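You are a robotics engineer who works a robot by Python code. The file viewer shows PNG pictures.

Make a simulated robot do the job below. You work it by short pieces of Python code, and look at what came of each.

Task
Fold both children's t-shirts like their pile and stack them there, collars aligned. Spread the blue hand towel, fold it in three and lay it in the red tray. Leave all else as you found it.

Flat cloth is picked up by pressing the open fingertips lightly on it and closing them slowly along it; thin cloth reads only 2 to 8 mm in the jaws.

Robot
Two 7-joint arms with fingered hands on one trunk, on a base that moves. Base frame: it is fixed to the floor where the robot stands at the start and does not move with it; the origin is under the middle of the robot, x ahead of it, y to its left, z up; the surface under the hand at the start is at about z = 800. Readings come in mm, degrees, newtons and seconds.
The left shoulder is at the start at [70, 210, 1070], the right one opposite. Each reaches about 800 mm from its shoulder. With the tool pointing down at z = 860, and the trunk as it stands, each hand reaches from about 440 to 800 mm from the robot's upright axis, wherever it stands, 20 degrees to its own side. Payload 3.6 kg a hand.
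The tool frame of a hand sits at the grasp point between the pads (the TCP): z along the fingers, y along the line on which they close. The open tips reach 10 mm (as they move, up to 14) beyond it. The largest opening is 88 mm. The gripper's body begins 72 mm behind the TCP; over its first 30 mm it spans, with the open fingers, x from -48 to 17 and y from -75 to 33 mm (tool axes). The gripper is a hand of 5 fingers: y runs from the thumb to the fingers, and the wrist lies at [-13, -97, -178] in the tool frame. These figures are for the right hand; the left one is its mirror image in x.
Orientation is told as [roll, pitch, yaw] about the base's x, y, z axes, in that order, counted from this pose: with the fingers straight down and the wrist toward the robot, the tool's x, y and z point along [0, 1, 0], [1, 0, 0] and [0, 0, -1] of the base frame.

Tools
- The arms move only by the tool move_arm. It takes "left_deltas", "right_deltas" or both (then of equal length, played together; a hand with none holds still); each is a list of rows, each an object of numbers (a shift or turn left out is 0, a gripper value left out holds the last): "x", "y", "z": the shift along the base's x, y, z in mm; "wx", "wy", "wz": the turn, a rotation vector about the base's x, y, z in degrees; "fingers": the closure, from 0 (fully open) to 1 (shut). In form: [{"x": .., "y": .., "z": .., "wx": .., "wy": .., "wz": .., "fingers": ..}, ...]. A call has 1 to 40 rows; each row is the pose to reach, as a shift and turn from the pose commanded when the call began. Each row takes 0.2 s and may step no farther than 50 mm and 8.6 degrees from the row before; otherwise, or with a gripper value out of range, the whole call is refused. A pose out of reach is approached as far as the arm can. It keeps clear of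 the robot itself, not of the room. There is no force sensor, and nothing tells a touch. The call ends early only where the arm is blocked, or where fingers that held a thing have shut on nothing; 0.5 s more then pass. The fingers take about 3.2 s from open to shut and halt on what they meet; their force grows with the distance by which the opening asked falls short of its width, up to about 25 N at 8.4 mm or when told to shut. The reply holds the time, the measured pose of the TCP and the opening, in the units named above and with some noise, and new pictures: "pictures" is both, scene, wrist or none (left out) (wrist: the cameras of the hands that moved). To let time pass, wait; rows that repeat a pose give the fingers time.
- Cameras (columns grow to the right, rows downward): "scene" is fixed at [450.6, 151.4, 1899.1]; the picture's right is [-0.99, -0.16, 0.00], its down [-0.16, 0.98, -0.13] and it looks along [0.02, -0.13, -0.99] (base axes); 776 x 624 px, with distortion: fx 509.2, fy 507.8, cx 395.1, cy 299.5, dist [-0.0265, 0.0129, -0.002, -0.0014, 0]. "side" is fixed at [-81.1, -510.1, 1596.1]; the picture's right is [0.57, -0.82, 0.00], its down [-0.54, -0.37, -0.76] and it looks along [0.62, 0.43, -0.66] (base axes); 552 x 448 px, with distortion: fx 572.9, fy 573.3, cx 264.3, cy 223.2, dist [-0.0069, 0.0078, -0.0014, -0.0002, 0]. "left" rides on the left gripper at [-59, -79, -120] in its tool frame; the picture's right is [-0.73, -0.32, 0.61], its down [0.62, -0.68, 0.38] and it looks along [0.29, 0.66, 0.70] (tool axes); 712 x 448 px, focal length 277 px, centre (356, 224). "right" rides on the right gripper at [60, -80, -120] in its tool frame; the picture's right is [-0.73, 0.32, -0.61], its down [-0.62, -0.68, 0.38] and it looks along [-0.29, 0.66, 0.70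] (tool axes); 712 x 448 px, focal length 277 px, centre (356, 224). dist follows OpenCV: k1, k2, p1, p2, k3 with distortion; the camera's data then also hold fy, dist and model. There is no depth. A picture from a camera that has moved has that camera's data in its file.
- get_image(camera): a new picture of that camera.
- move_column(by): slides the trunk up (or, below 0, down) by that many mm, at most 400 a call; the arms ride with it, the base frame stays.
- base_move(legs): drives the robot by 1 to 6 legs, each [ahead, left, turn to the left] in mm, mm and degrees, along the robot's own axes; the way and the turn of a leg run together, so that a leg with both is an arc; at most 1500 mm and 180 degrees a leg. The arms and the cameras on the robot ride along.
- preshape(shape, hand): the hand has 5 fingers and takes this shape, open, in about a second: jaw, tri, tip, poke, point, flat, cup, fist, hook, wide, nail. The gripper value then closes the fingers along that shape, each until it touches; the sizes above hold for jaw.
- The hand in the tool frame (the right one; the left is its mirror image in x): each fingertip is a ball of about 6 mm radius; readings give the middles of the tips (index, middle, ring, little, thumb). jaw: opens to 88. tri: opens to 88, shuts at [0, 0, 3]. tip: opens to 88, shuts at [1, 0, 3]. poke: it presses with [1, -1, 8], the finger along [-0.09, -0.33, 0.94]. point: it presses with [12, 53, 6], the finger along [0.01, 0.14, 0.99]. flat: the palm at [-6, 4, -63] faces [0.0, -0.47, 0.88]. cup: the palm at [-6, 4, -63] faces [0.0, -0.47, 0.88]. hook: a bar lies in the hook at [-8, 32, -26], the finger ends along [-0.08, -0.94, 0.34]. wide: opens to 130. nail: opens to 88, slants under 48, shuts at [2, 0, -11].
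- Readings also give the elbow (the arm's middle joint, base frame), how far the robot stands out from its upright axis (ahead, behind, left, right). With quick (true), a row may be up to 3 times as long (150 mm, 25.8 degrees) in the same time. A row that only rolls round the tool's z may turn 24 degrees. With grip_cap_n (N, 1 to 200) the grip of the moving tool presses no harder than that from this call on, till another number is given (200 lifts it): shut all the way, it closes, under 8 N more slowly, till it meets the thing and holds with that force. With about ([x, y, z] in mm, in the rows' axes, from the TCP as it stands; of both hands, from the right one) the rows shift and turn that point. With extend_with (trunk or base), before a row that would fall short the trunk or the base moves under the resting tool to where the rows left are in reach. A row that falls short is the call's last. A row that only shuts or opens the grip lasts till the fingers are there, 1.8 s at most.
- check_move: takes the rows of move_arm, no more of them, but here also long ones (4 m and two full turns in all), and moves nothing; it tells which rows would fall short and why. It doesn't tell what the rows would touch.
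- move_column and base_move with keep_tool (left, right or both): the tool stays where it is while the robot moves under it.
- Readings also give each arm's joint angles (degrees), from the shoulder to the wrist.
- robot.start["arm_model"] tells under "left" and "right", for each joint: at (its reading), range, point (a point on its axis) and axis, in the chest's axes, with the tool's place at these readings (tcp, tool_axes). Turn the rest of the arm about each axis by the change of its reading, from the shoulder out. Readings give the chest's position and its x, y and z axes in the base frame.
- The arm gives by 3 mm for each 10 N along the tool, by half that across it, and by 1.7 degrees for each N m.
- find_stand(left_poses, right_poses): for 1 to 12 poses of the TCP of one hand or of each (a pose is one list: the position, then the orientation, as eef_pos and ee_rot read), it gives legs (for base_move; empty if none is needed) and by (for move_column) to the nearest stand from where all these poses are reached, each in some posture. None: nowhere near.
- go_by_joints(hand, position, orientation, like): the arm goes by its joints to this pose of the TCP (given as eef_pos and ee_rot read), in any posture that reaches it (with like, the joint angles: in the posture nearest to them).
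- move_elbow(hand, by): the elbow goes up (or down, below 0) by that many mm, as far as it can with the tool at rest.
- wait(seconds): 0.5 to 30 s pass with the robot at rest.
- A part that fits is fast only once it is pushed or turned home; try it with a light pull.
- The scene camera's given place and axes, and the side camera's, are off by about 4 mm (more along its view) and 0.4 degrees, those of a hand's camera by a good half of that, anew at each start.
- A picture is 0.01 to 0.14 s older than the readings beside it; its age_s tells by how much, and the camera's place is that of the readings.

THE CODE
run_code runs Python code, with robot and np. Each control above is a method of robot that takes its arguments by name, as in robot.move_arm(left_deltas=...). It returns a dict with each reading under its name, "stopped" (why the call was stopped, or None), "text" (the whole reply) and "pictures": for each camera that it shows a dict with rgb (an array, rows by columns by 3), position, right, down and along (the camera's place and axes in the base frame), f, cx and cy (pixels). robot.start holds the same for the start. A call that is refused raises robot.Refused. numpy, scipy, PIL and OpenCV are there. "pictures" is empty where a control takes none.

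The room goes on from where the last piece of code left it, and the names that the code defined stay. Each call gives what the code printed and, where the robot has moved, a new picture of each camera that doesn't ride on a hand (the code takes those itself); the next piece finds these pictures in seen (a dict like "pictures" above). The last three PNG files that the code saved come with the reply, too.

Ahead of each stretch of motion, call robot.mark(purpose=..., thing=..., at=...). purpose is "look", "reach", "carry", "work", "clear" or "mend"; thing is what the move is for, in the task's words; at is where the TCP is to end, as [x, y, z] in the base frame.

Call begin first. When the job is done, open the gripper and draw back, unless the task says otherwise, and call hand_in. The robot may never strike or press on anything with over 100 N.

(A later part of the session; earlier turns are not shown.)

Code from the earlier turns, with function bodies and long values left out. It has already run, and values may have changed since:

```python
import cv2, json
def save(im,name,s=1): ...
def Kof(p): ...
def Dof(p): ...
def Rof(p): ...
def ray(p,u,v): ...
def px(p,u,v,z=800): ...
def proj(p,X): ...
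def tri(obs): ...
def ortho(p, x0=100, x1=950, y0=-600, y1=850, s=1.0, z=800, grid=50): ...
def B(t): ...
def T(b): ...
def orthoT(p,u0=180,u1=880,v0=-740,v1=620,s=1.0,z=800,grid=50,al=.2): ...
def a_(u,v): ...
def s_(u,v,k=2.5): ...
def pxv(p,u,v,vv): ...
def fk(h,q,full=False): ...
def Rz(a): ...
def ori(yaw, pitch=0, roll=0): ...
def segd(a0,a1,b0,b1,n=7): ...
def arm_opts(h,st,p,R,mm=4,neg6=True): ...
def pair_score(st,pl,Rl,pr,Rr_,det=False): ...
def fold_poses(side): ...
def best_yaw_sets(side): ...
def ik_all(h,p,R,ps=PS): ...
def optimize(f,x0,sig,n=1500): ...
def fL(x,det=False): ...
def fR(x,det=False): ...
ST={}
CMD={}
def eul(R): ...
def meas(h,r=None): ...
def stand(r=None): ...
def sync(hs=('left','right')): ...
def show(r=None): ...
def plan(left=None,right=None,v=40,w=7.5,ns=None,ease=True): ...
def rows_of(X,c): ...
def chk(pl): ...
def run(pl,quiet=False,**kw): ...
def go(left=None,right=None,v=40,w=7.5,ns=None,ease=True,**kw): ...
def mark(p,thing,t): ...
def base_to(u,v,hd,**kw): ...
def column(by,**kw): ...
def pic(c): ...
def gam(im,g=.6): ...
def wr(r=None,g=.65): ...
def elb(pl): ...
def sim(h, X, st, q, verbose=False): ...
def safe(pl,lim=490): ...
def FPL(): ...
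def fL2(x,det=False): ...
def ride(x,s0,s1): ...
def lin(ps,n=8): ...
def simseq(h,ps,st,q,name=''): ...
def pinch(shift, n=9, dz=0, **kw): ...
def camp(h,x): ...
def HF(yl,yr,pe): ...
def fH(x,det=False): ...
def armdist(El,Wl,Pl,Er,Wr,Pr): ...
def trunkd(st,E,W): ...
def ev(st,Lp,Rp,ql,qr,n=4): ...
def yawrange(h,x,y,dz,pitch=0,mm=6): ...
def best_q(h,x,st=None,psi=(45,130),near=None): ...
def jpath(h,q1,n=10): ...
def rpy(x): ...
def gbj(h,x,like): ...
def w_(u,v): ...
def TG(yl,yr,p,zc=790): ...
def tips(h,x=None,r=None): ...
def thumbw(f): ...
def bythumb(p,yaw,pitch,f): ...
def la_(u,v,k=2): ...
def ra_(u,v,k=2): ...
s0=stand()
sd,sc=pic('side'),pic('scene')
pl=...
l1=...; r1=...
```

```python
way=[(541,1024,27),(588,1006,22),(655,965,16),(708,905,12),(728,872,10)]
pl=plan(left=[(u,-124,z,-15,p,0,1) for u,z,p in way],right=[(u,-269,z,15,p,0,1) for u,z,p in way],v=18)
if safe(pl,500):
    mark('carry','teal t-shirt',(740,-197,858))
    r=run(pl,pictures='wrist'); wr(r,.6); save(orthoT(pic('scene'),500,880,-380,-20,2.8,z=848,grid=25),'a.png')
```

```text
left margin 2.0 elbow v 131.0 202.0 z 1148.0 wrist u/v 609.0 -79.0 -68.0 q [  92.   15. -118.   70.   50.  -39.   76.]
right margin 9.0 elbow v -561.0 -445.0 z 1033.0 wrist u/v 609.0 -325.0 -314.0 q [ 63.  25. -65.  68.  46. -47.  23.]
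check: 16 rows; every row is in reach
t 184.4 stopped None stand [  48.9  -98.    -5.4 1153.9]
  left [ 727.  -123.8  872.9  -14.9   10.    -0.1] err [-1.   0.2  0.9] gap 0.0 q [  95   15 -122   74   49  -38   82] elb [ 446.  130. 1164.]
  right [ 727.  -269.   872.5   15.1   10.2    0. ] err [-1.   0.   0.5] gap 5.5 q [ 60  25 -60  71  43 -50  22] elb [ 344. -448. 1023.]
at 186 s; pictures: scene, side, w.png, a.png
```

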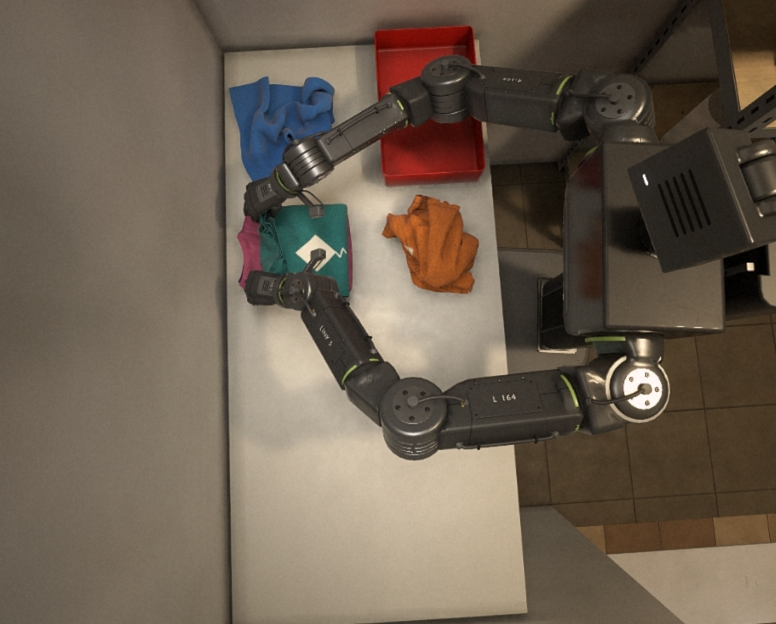

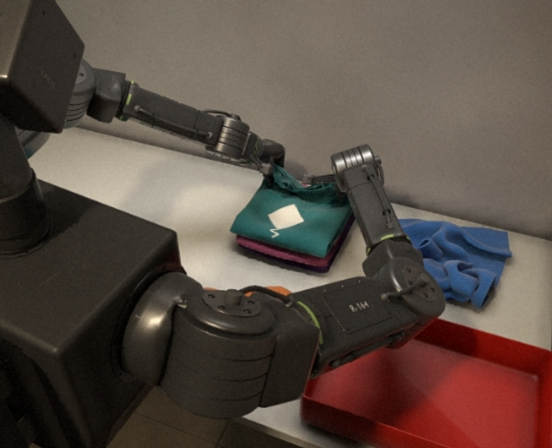

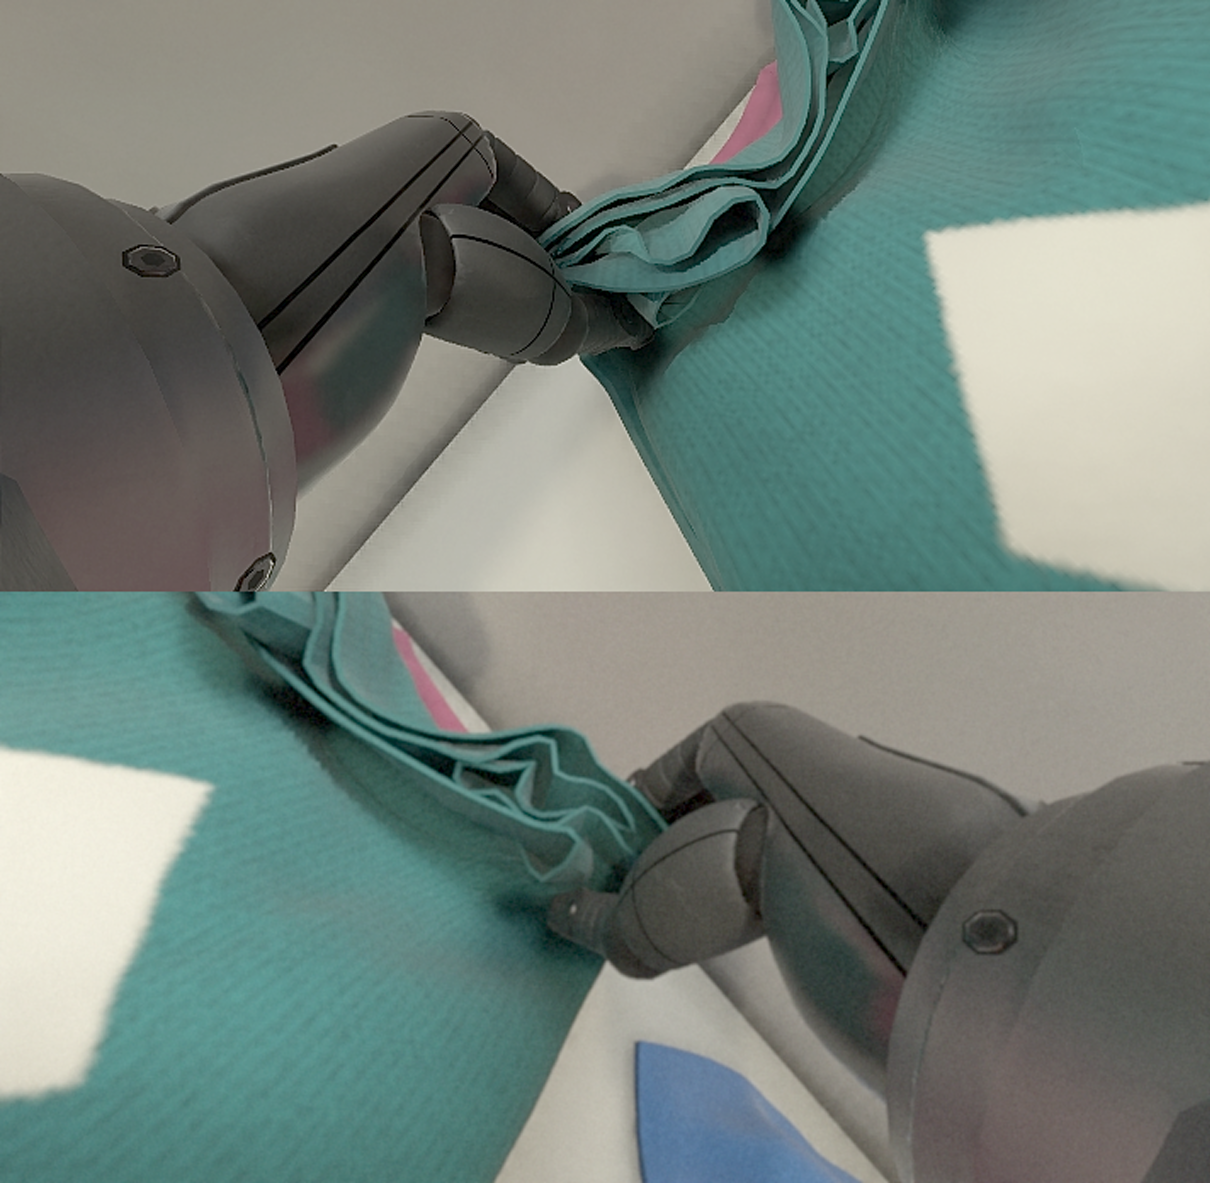

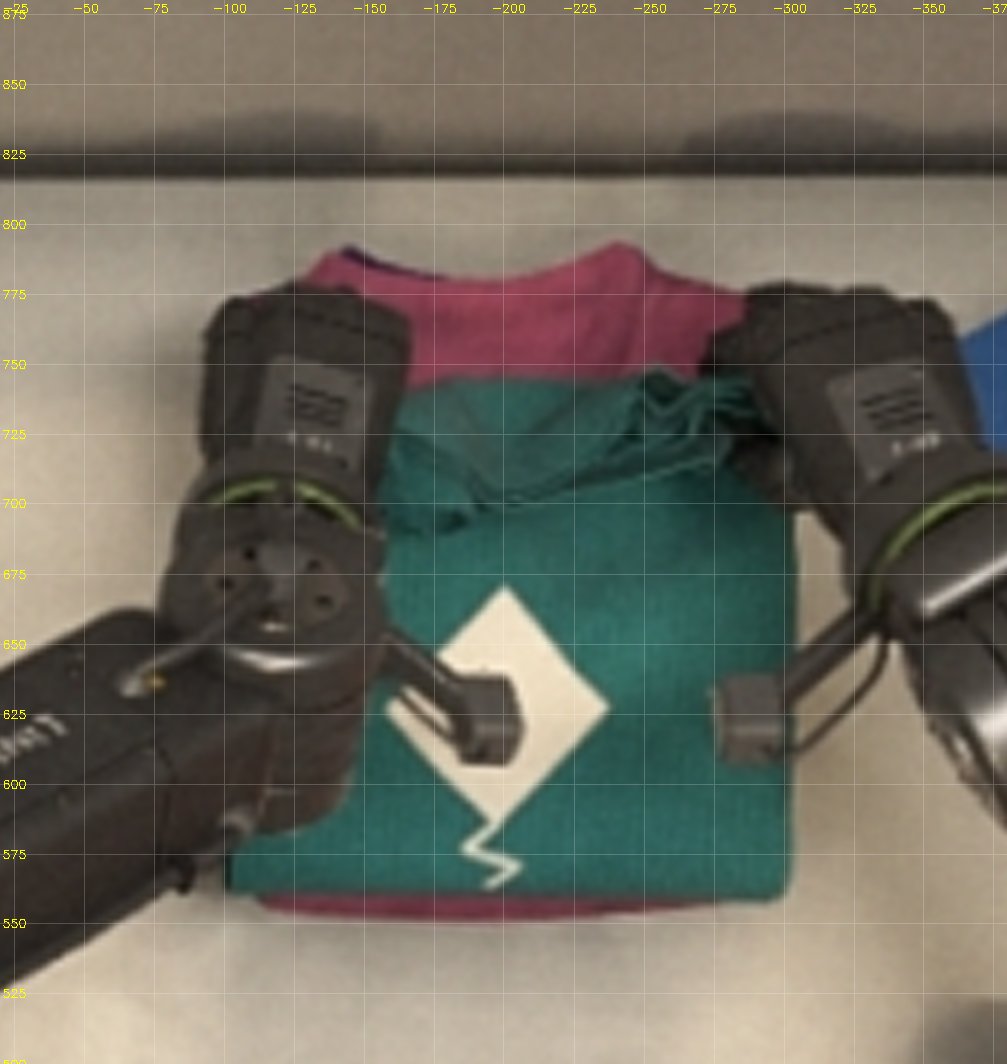

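```python
way=[(735,864,10,1),(742,867,16,.72),(770,869,26,.74),(795,868,30,.76),(785,915,25,.7)]
pl=plan(left=[(u,-124-(u-735)*.1,z,-15,p,0,f) for u,z,p,f in way],right=[(u,-269+(u-735)*.05,z,15,p,0,f) for u,z,p,f in way],v=[10,10,12,12,25])
if safe(pl,500):
    mark('clear','teal t-shirt',(785,-197,915))
    r=run(pl,pictures='wrist'); wr(r,.6); save(orthoT(pic('scene'),500,880,-380,-20,2.8,z=848,grid=25),'a.png')
```

```text
left margin 18.0 elbow v 100.0 122.0 z 1117.0 wrist u/v 632.0 -79.0 -73.0 q [  96.   10. -129.   63.   31.  -30.  101.]
right margin 24.0 elbow v -436.0 -408.0 z 1007.0 wrist u/v 632.0 -323.0 -314.0 q [ 63.  21. -59.  60.  41. -33.  19.]
check: 13 rows; every row is in reach
t 189.6 stopped None stand [  48.9  -98.    -5.4 1154.6]
  left [ 784.8 -129.   914.9  -15.    25.1    0.1] err [-0.2  0.  -0.1] gap 39.2 q [  92   15 -117   67   27  -36   93] elb [ 447.  128. 1149.]
  right [ 784.7 -266.7  915.2   14.7   25.     0.3] err [-0.3 -0.2  0.2] gap 37.2 q [ 63  22 -60  63  39 -34  23] elb [ 356. -433. 1033.]
at 190 s; pictures: scene, side, w.png, a.png
```

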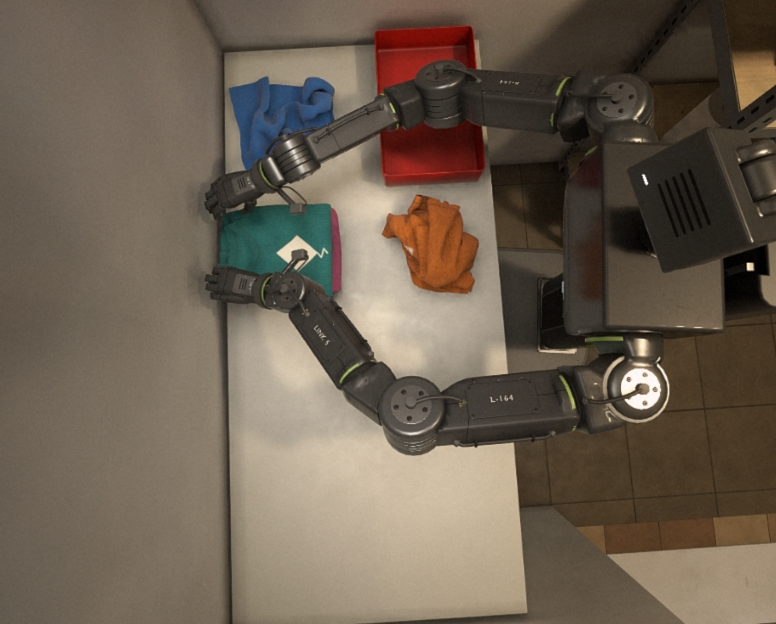

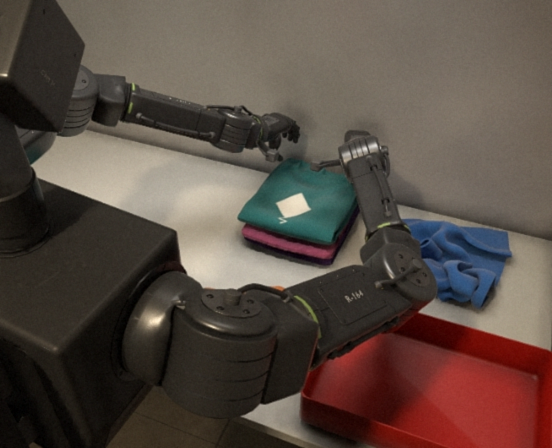

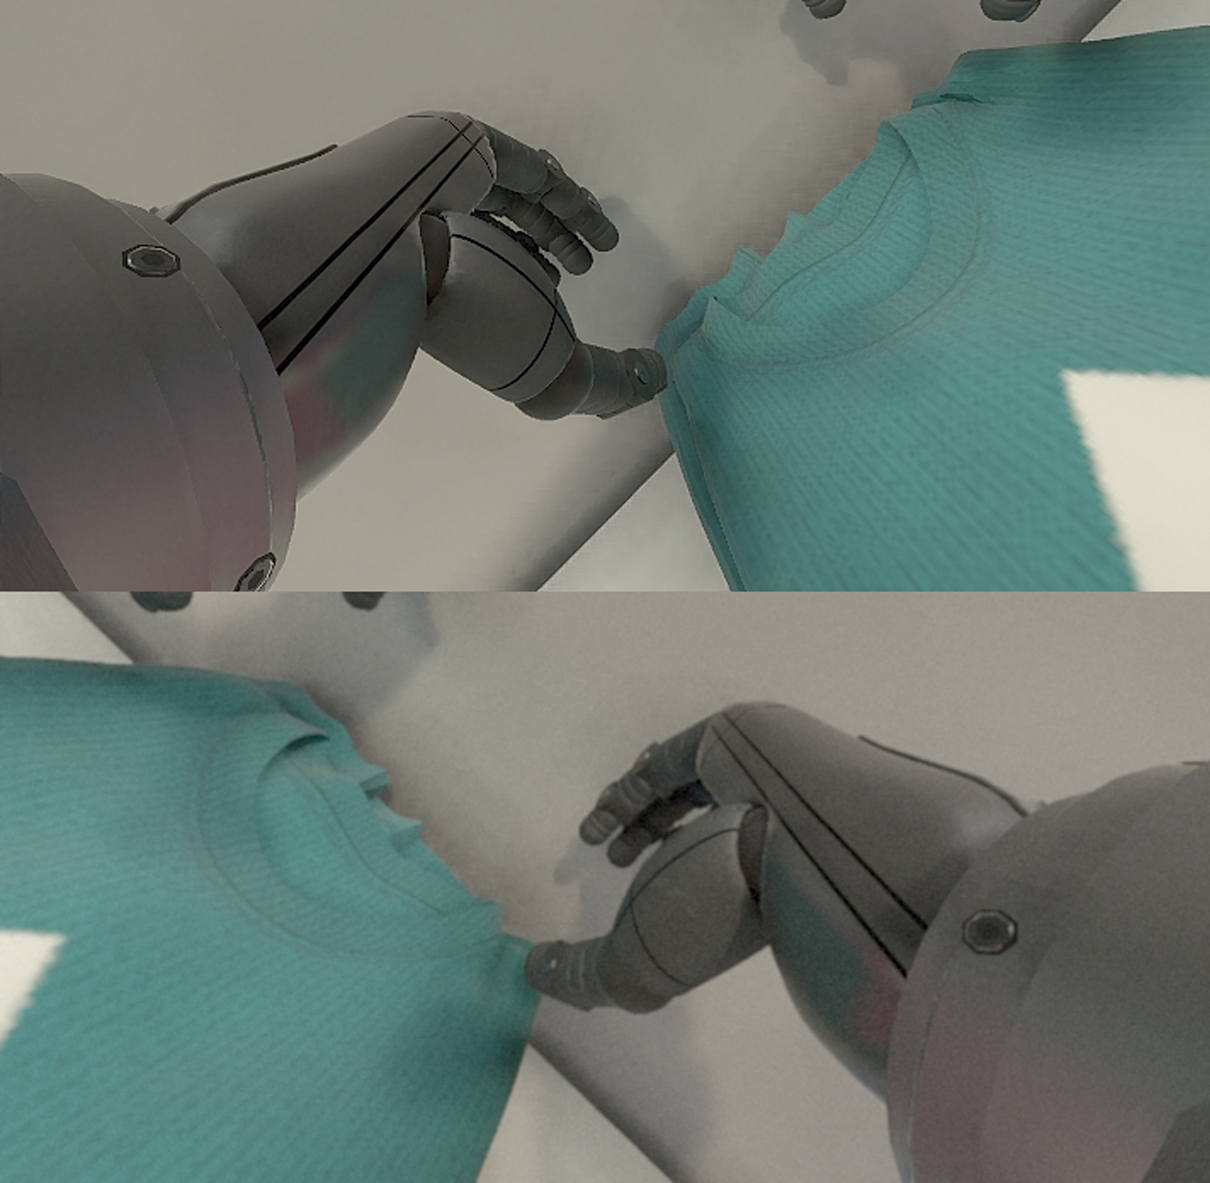

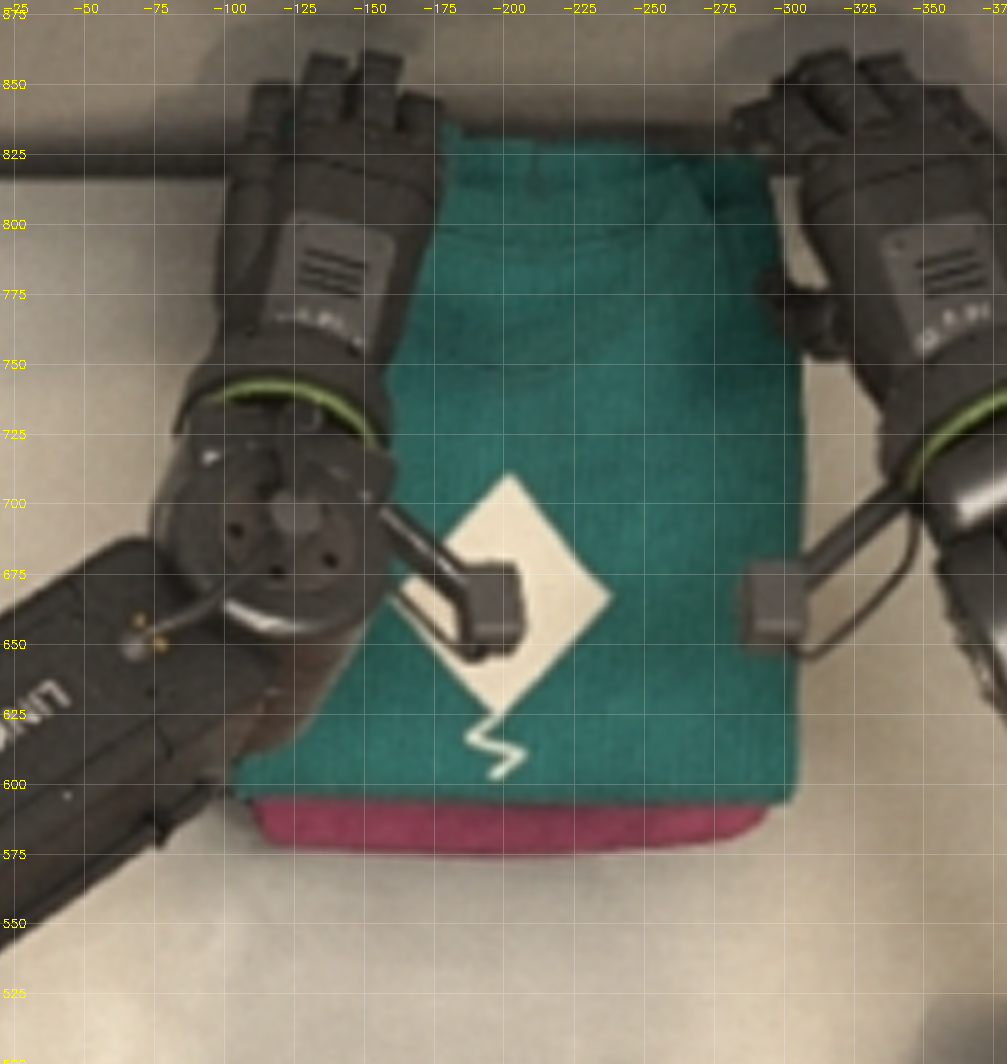

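```python
way=[(700,900,10,.7),(655,880,2,.7),(652,858,1,.7),(620,858,1,.7)]
pl=plan(left=[(u,-135,z,-17,p,0,f) for u,z,p,f in way],right=[(u,-262,z,17,p,0,f) for u,z,p,f in way],v=[30,25,10,8])
if safe(pl,500):
    mark('mend','pile of t-shirts',(620,-197,858))
    r=run(pl,pictures='wrist'); wr(r,.6); save(orthoT(pic('scene'),500,880,-380,-20,2.8,z=848,grid=25),'a.png')
```

```text
left margin 27.0 elbow v 128.0 151.0 z 1152.0 wrist u/v 622.0 -94.0 -76.0 q [  95.   19. -120.   92.   51.  -50.   85.]
right margin 15.0 elbow v -481.0 -432.0 z 996.0 wrist u/v 622.0 -320.0 -303.0 q [ 50.  34. -56.  95.  41. -66.  28.]
check: 13 rows; every row is in reach
t 192.8 stopped None stand [  48.9  -98.    -5.4 1154.4]
  left [ 619.9 -134.5  859.5  -17.2    1.3   -0.2] err [-0.1  0.5  1.5] gap 39.2 q [  99   18 -124   95   50  -48   90] elb [ 443.  147. 1186.]
  right [ 620.5 -261.8  860.4   16.8    1.3    0.1] err [0.5 0.2 2.4] gap 39.8 q [ 56  36 -64  97  43 -64  34] elb [ 307. -497. 1017.]
at 193 s; pictures: scene, side, w.png, a.png
```

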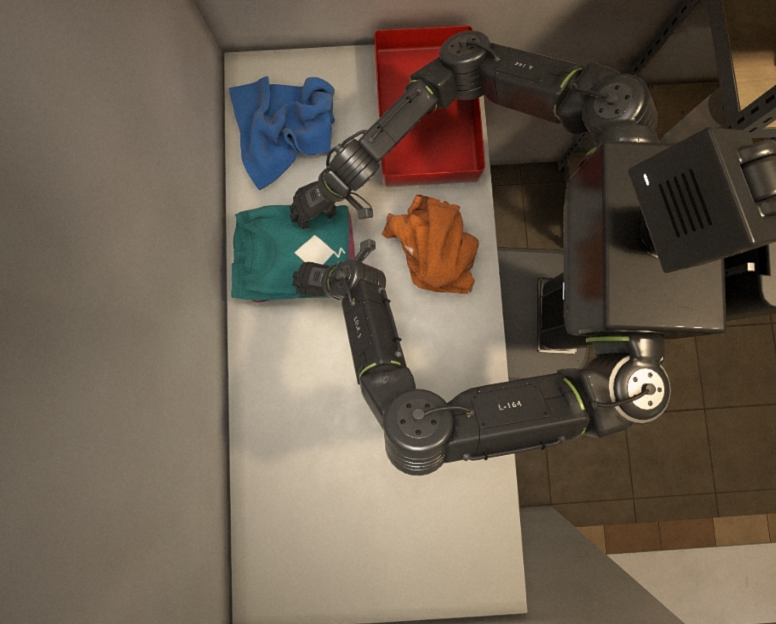

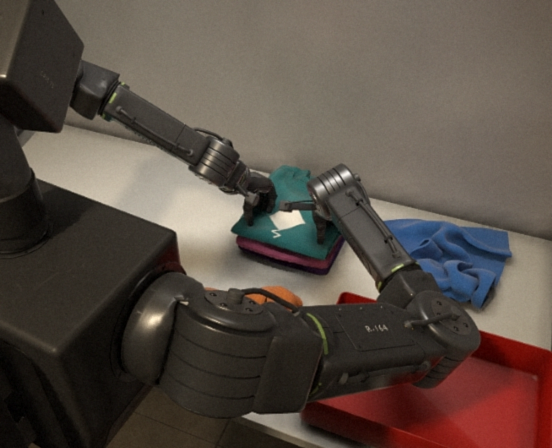

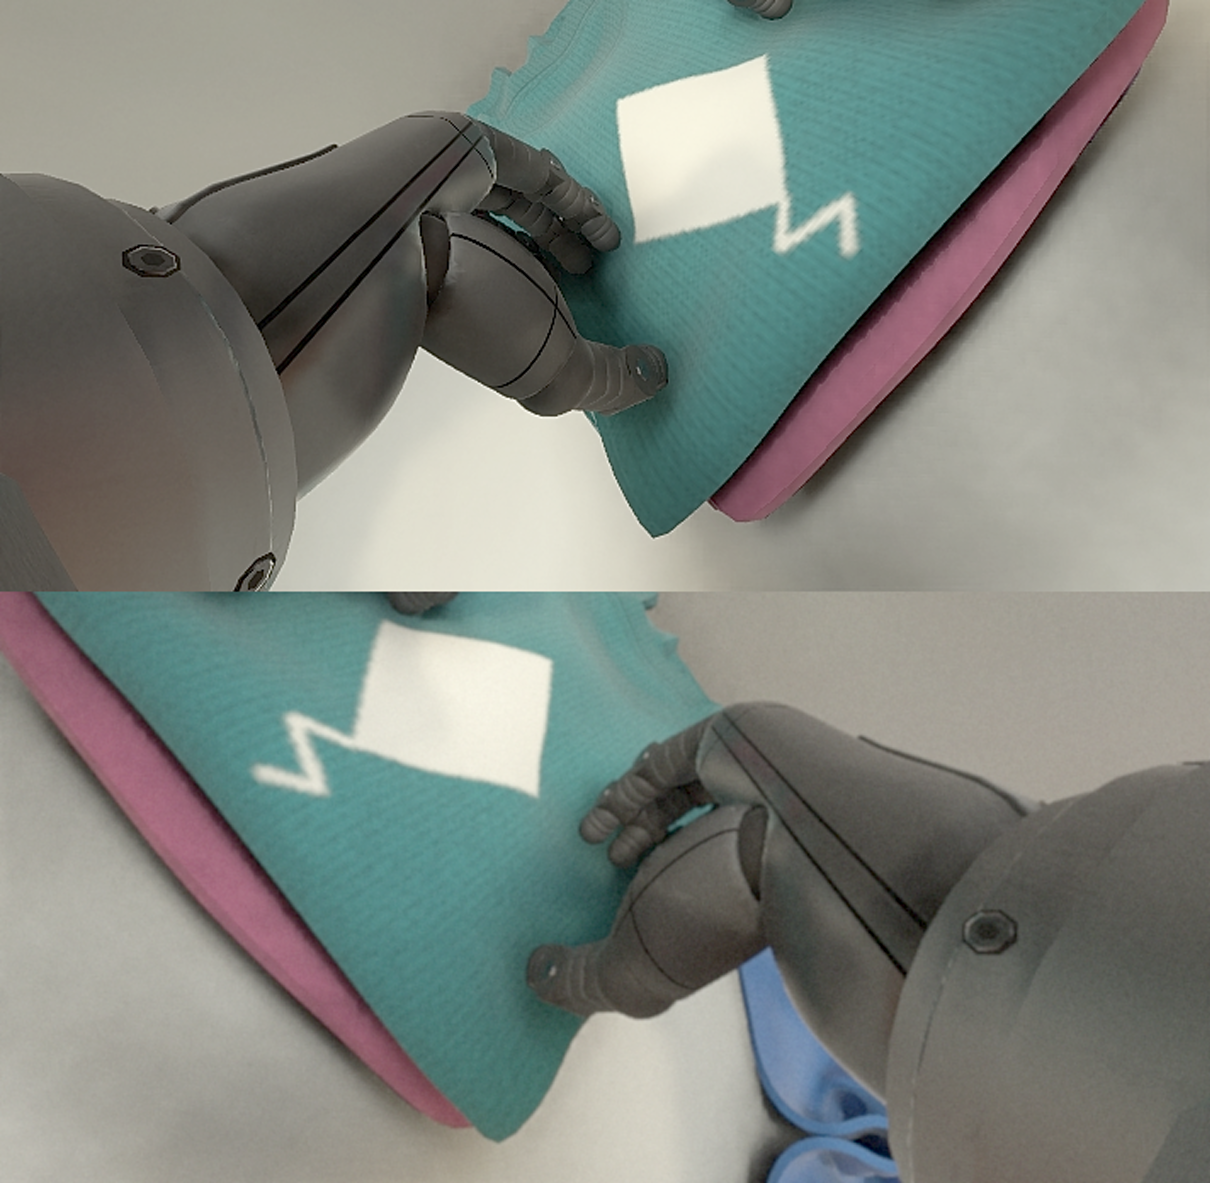

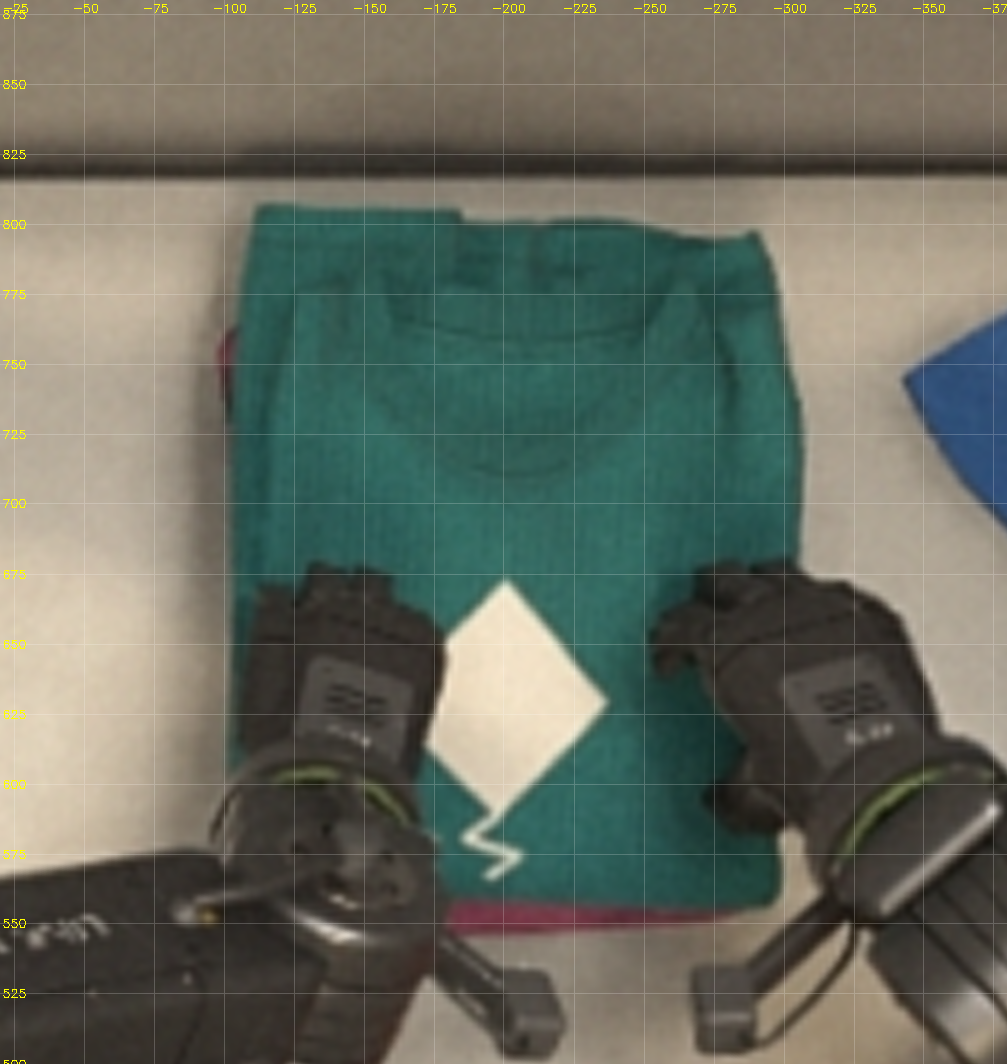

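```python
mark('clear','pile of t-shirts',(600,-197,960))
pl=plan(left=[(618,-133,890,-17,0,0,.65),(560,-100,975,-25,-8,0,.5)],right=[(618,-263,890,17,0,0,.65),(560,-300,975,25,-8,0,.5)],v=[20,30])
if safe(pl,500): run(pl)
mark('reach','orange t-shirt',(400,-200,1030))
column(70)
s=stand(); base_to(-130,-100,s[2])
l1,r1=pic('left'),pic('right')
save(gam(l1['rgb'],.75),'a.png',2); save(gam(r1['rgb'],.75),'b.png',2)
save(orthoT(pic('scene'),500,880,-380,-20,2.2,z=848,grid=25),'c.png')
```

```text
left margin 22.0 elbow v 142.0 197.0 z 1191.0 wrist u/v 529.0 -94.0 -58.0 q [ 117.   27. -122.  108.   81.  -51.   65.]
right margin 2.0 elbow v -538.0 -492.0 z 1017.0 wrist u/v 529.0 -342.0 -303.0 q [ 71.  47. -63. 106.  69. -79.  24.]
check: 7 rows; every row is in reach
t 195.6 stopped None stand [  48.9  -98.    -5.4 1154. ]
  left [ 558.8 -100.4  975.7  -25.3   -8.1    0. ] err [-1.2 -0.4  0.7] gap 66.0 q [ 116   29 -119  110   79  -53   66] elb [ 409.  204. 1265.]
  right [ 559.5 -300.3  975.6   25.1   -7.9   -0.1] err [-0.5 -0.3  0.6] gap 66.9 q [ 81  50 -77 108  73 -72  28] elb [ 296. -551. 1128.]
t 197.1 stopped None stand [  48.9  -98.    -5.4 1223.3]
  left [ 559.2  -99.8 1045.   -25.2   -8.2   -0. ] err [0. 0. 0.] gap 66.0 q [ 117   29 -120  110   79  -53   66] elb [ 409.  203. 1337.]
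  right [ 559.8 -300.  1045.4   25.1   -7.9   -0.1] err [0. 0. 0.] gap 66.9 q [ 82  50 -77 108  73 -72  28] elb [ 296. -551. 1198.]
t 203.0 stopped stopped in leg 1: the robot was blocked (the scanner: something stands in the base's way); the commanded pose is now the measured one stand [-113.1 -104.    -5.9 1223.2]
  left [ 398.3 -101.8 1045.6  -25.4   -8.1    0. ] err [0. 0. 0.] gap 66.0 q [ 117   29 -120  110   79  -53   66] elb [ 248.  202. 1337.]
  right [ 398.5 -302.2 1045.5   24.9   -7.8   -0.1] err [0. 0. 0.] gap 66.9 q [ 82  50 -77 108  73 -72  28] elb [ 134. -552. 1198.]
at 203 s; pictures: scene, side, a.png, b.png, c.png
```

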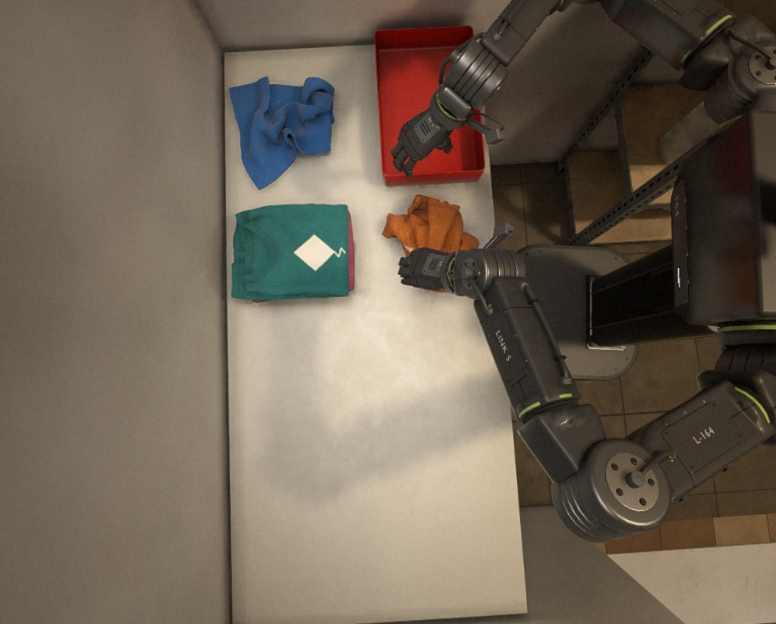

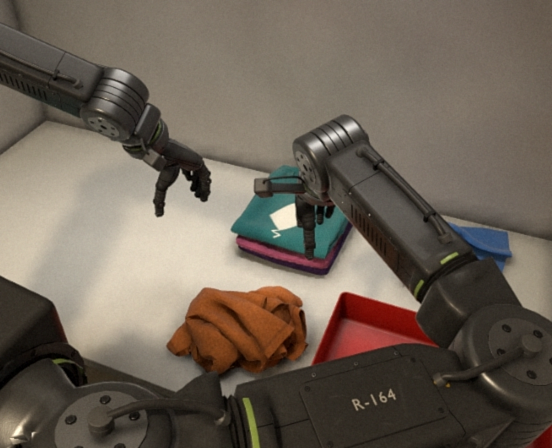

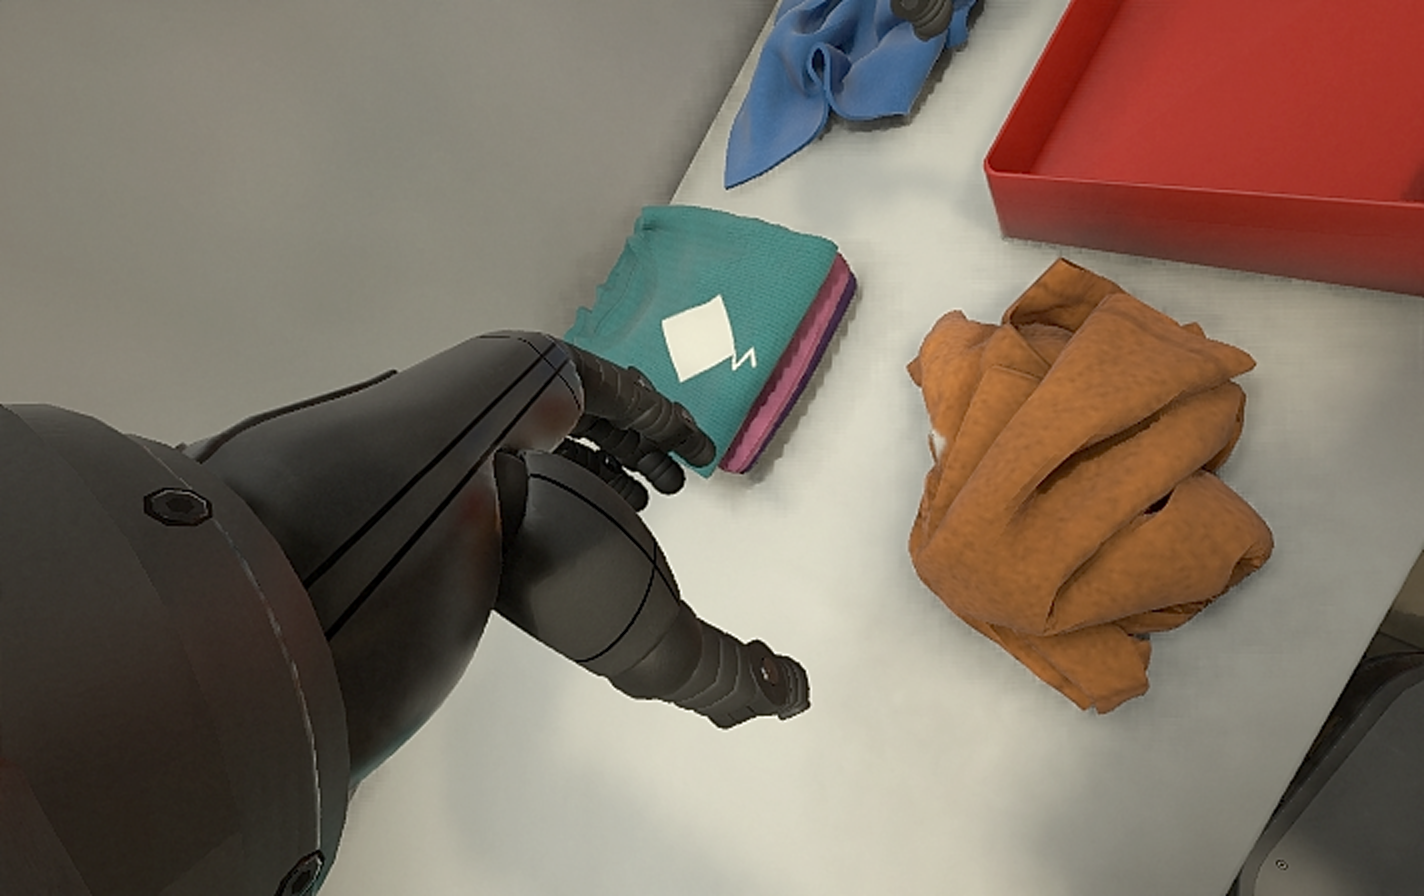

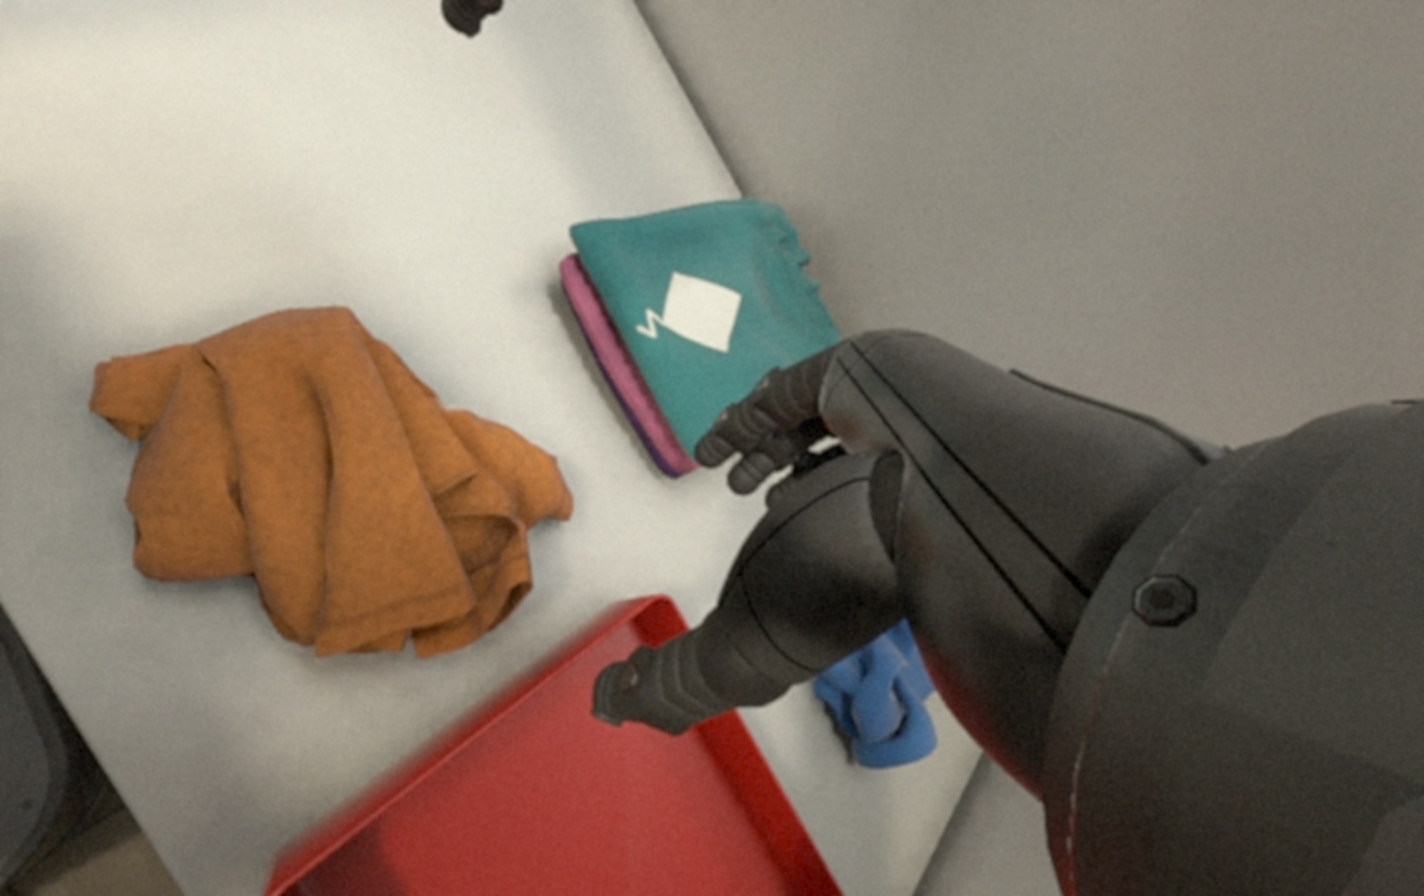

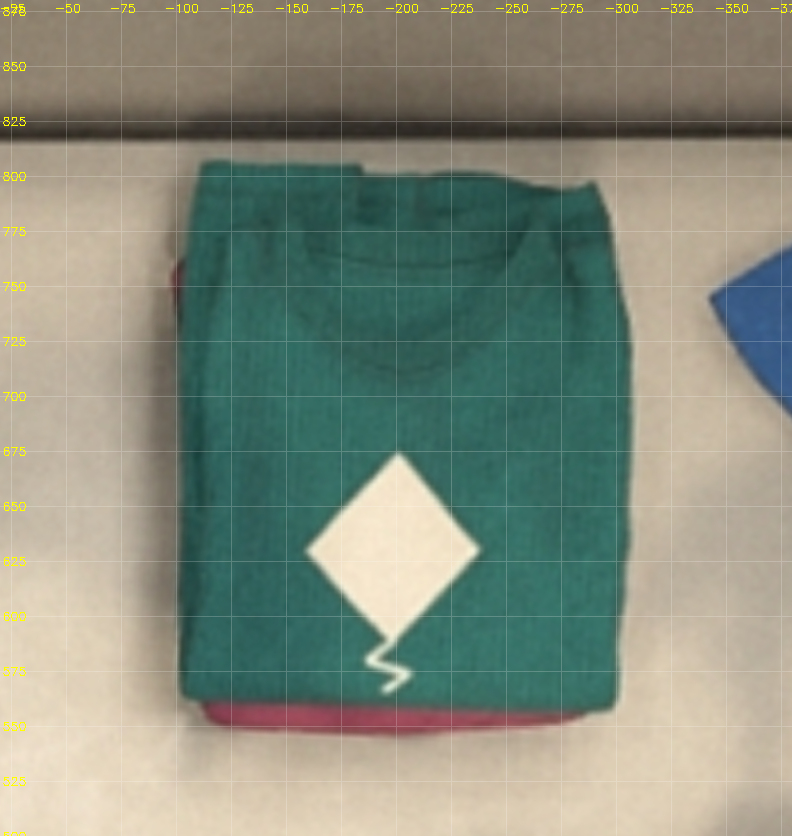

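```python
def enh(im,k=4):
    im=cv2.resize(im,None,fx=k,fy=k,interpolation=cv2.INTER_LANCZOS4)
    lab=cv2.cvtColor(im,cv2.COLOR_RGB2LAB); lab[...,0]=cv2.createCLAHE(3.0,(3,3)).apply(lab[...,0]); return cv2.cvtColor(lab,cv2.COLOR_LAB2RGB)
def avg(c,n=5):
    ps=[pic(c) for i in range(n)]; p=dict(ps[0]); p['rgb']=np.mean([q['rgb'] for q in ps],0).astype(np.uint8); return p
l1,r1,sd=avg('left'),avg('right'),avg('side')
save(enh(l1['rgb'][120:365,440:650],5),'a.png'); save(enh(r1['rgb'][140:340,35:300],5),'b.png'); save(enh(sd['rgb'][275:385,158:318],7),'c.png')
```

```text
at 203 s; pictures: a.png, b.png, c.png
```

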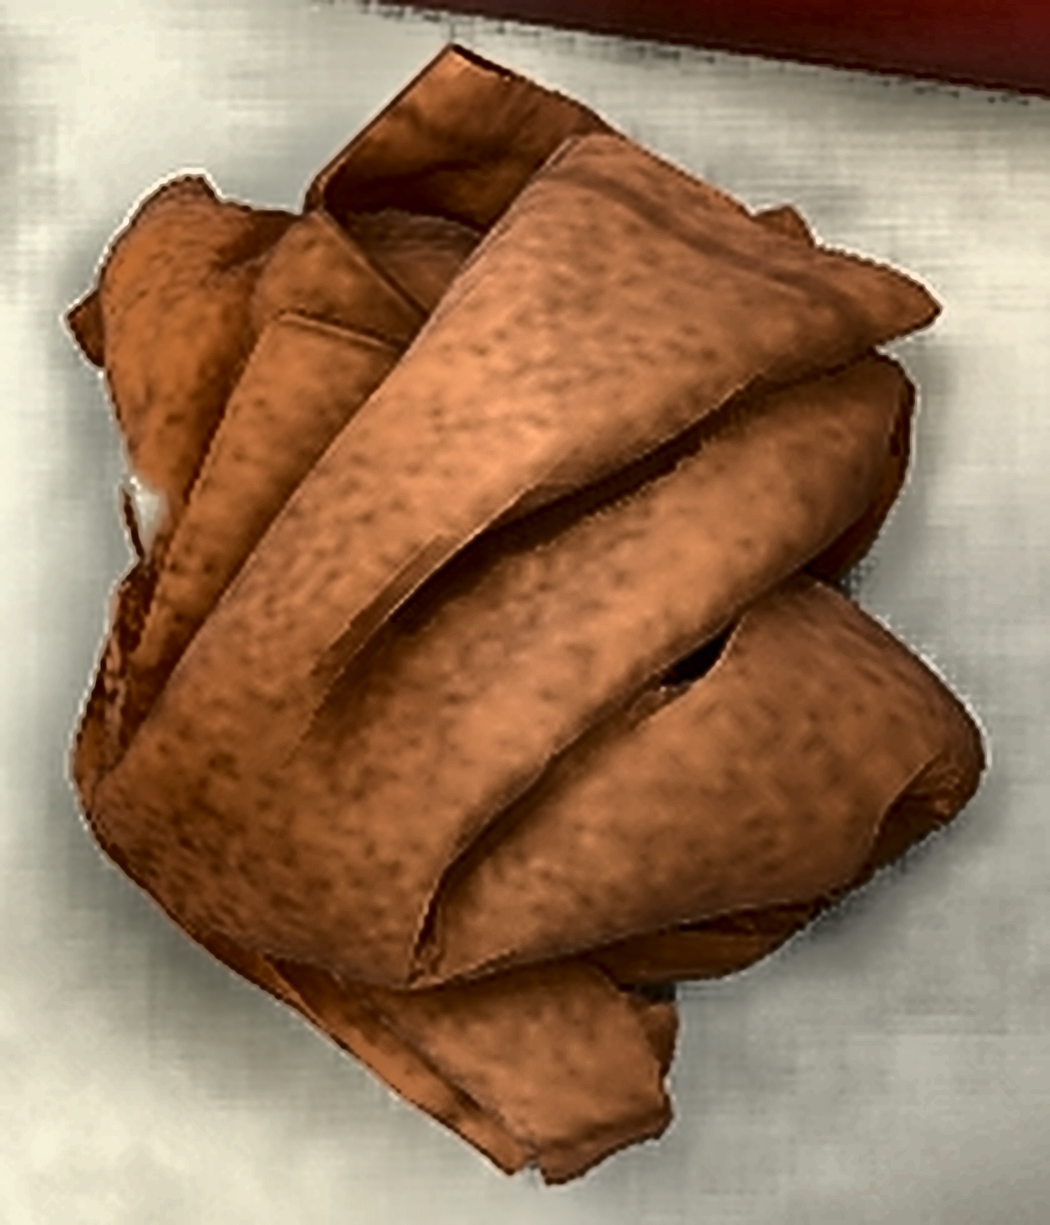

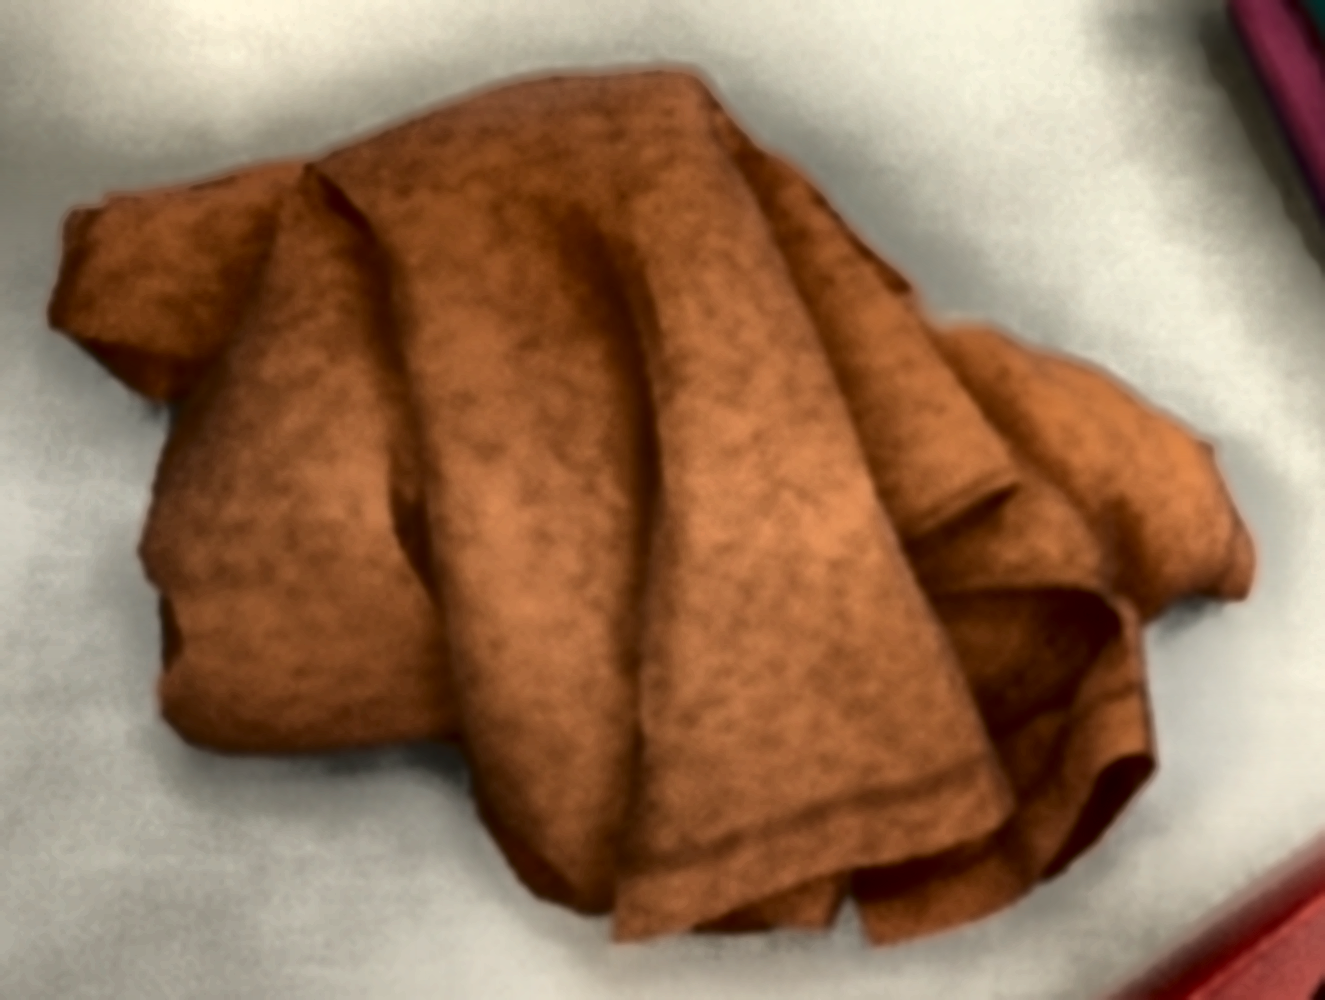

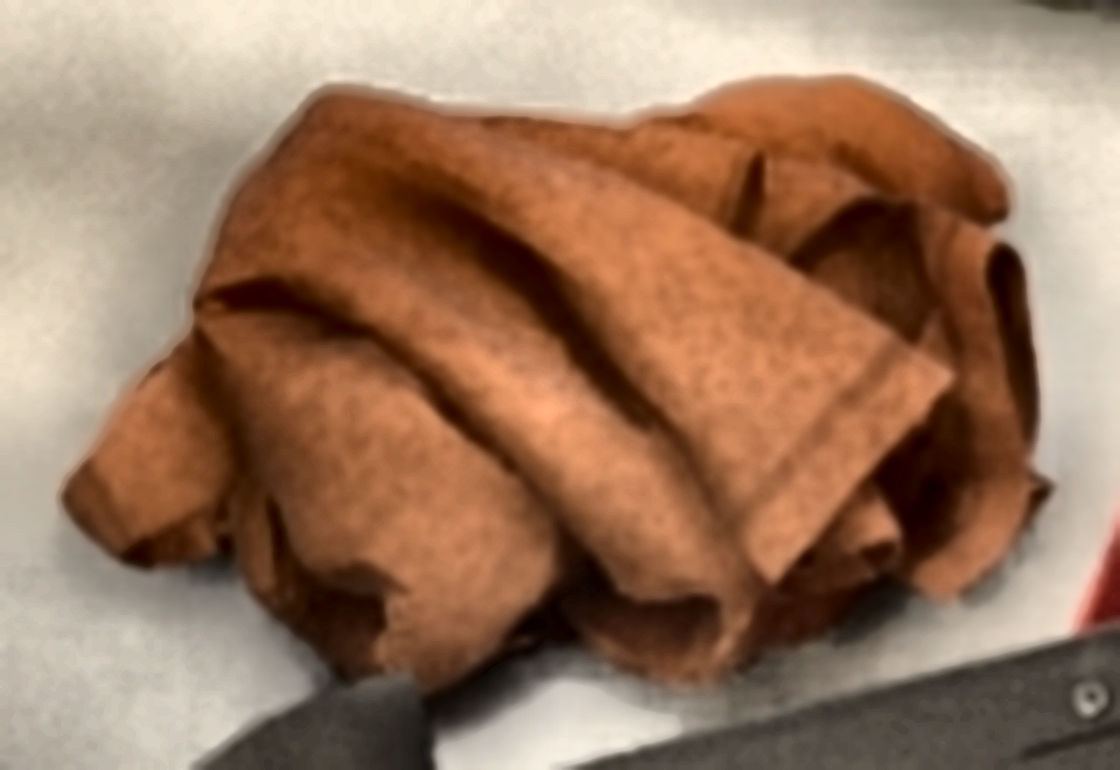

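```python
def cr(x0,y0,k): return lambda u,v:(x0+(u+.5)/k-.5,y0+(v+.5)/k-.5)
fa,fb,fc=cr(440,120,5),cr(35,140,5),cr(158,275,7)
for n,a,b,c in (('C1',(940,312),(615,940),(770,582)),('C2',(585,135),(1005,825),(952,378)),('C3',(285,315),(1015,485),(762,155)),('C4',(453,47),(1155,765),(1005,243)),('apexN',(410,985),(308,165),(197,305)),('apexF',(95,810),(695,72),(325,90))):
    X,e=tri([(l1,*fa(*a)),(r1,*fb(*b)),(sd,*fc(*c))]); print(n,T(X).round(),e)
```

```text
C1 [ 318. -278.  844.] [3.0, 3.3, 1.1]
C2 [ 385. -297.  848.] [3.2, 3.7, 1.0]
C3 [ 416. -235.  867.] [2.4, 3.7, 2.1]
C4 [ 412. -300.  868.] [3.0, 3.2, 0.4]
apexN [ 338. -121.  847.] [2.7, 3.0, 1.6]
apexF [ 404. -122.  855.] [2.0, 2.6, 1.9]
at 203 s; pictures: none, as the robot has not moved
```

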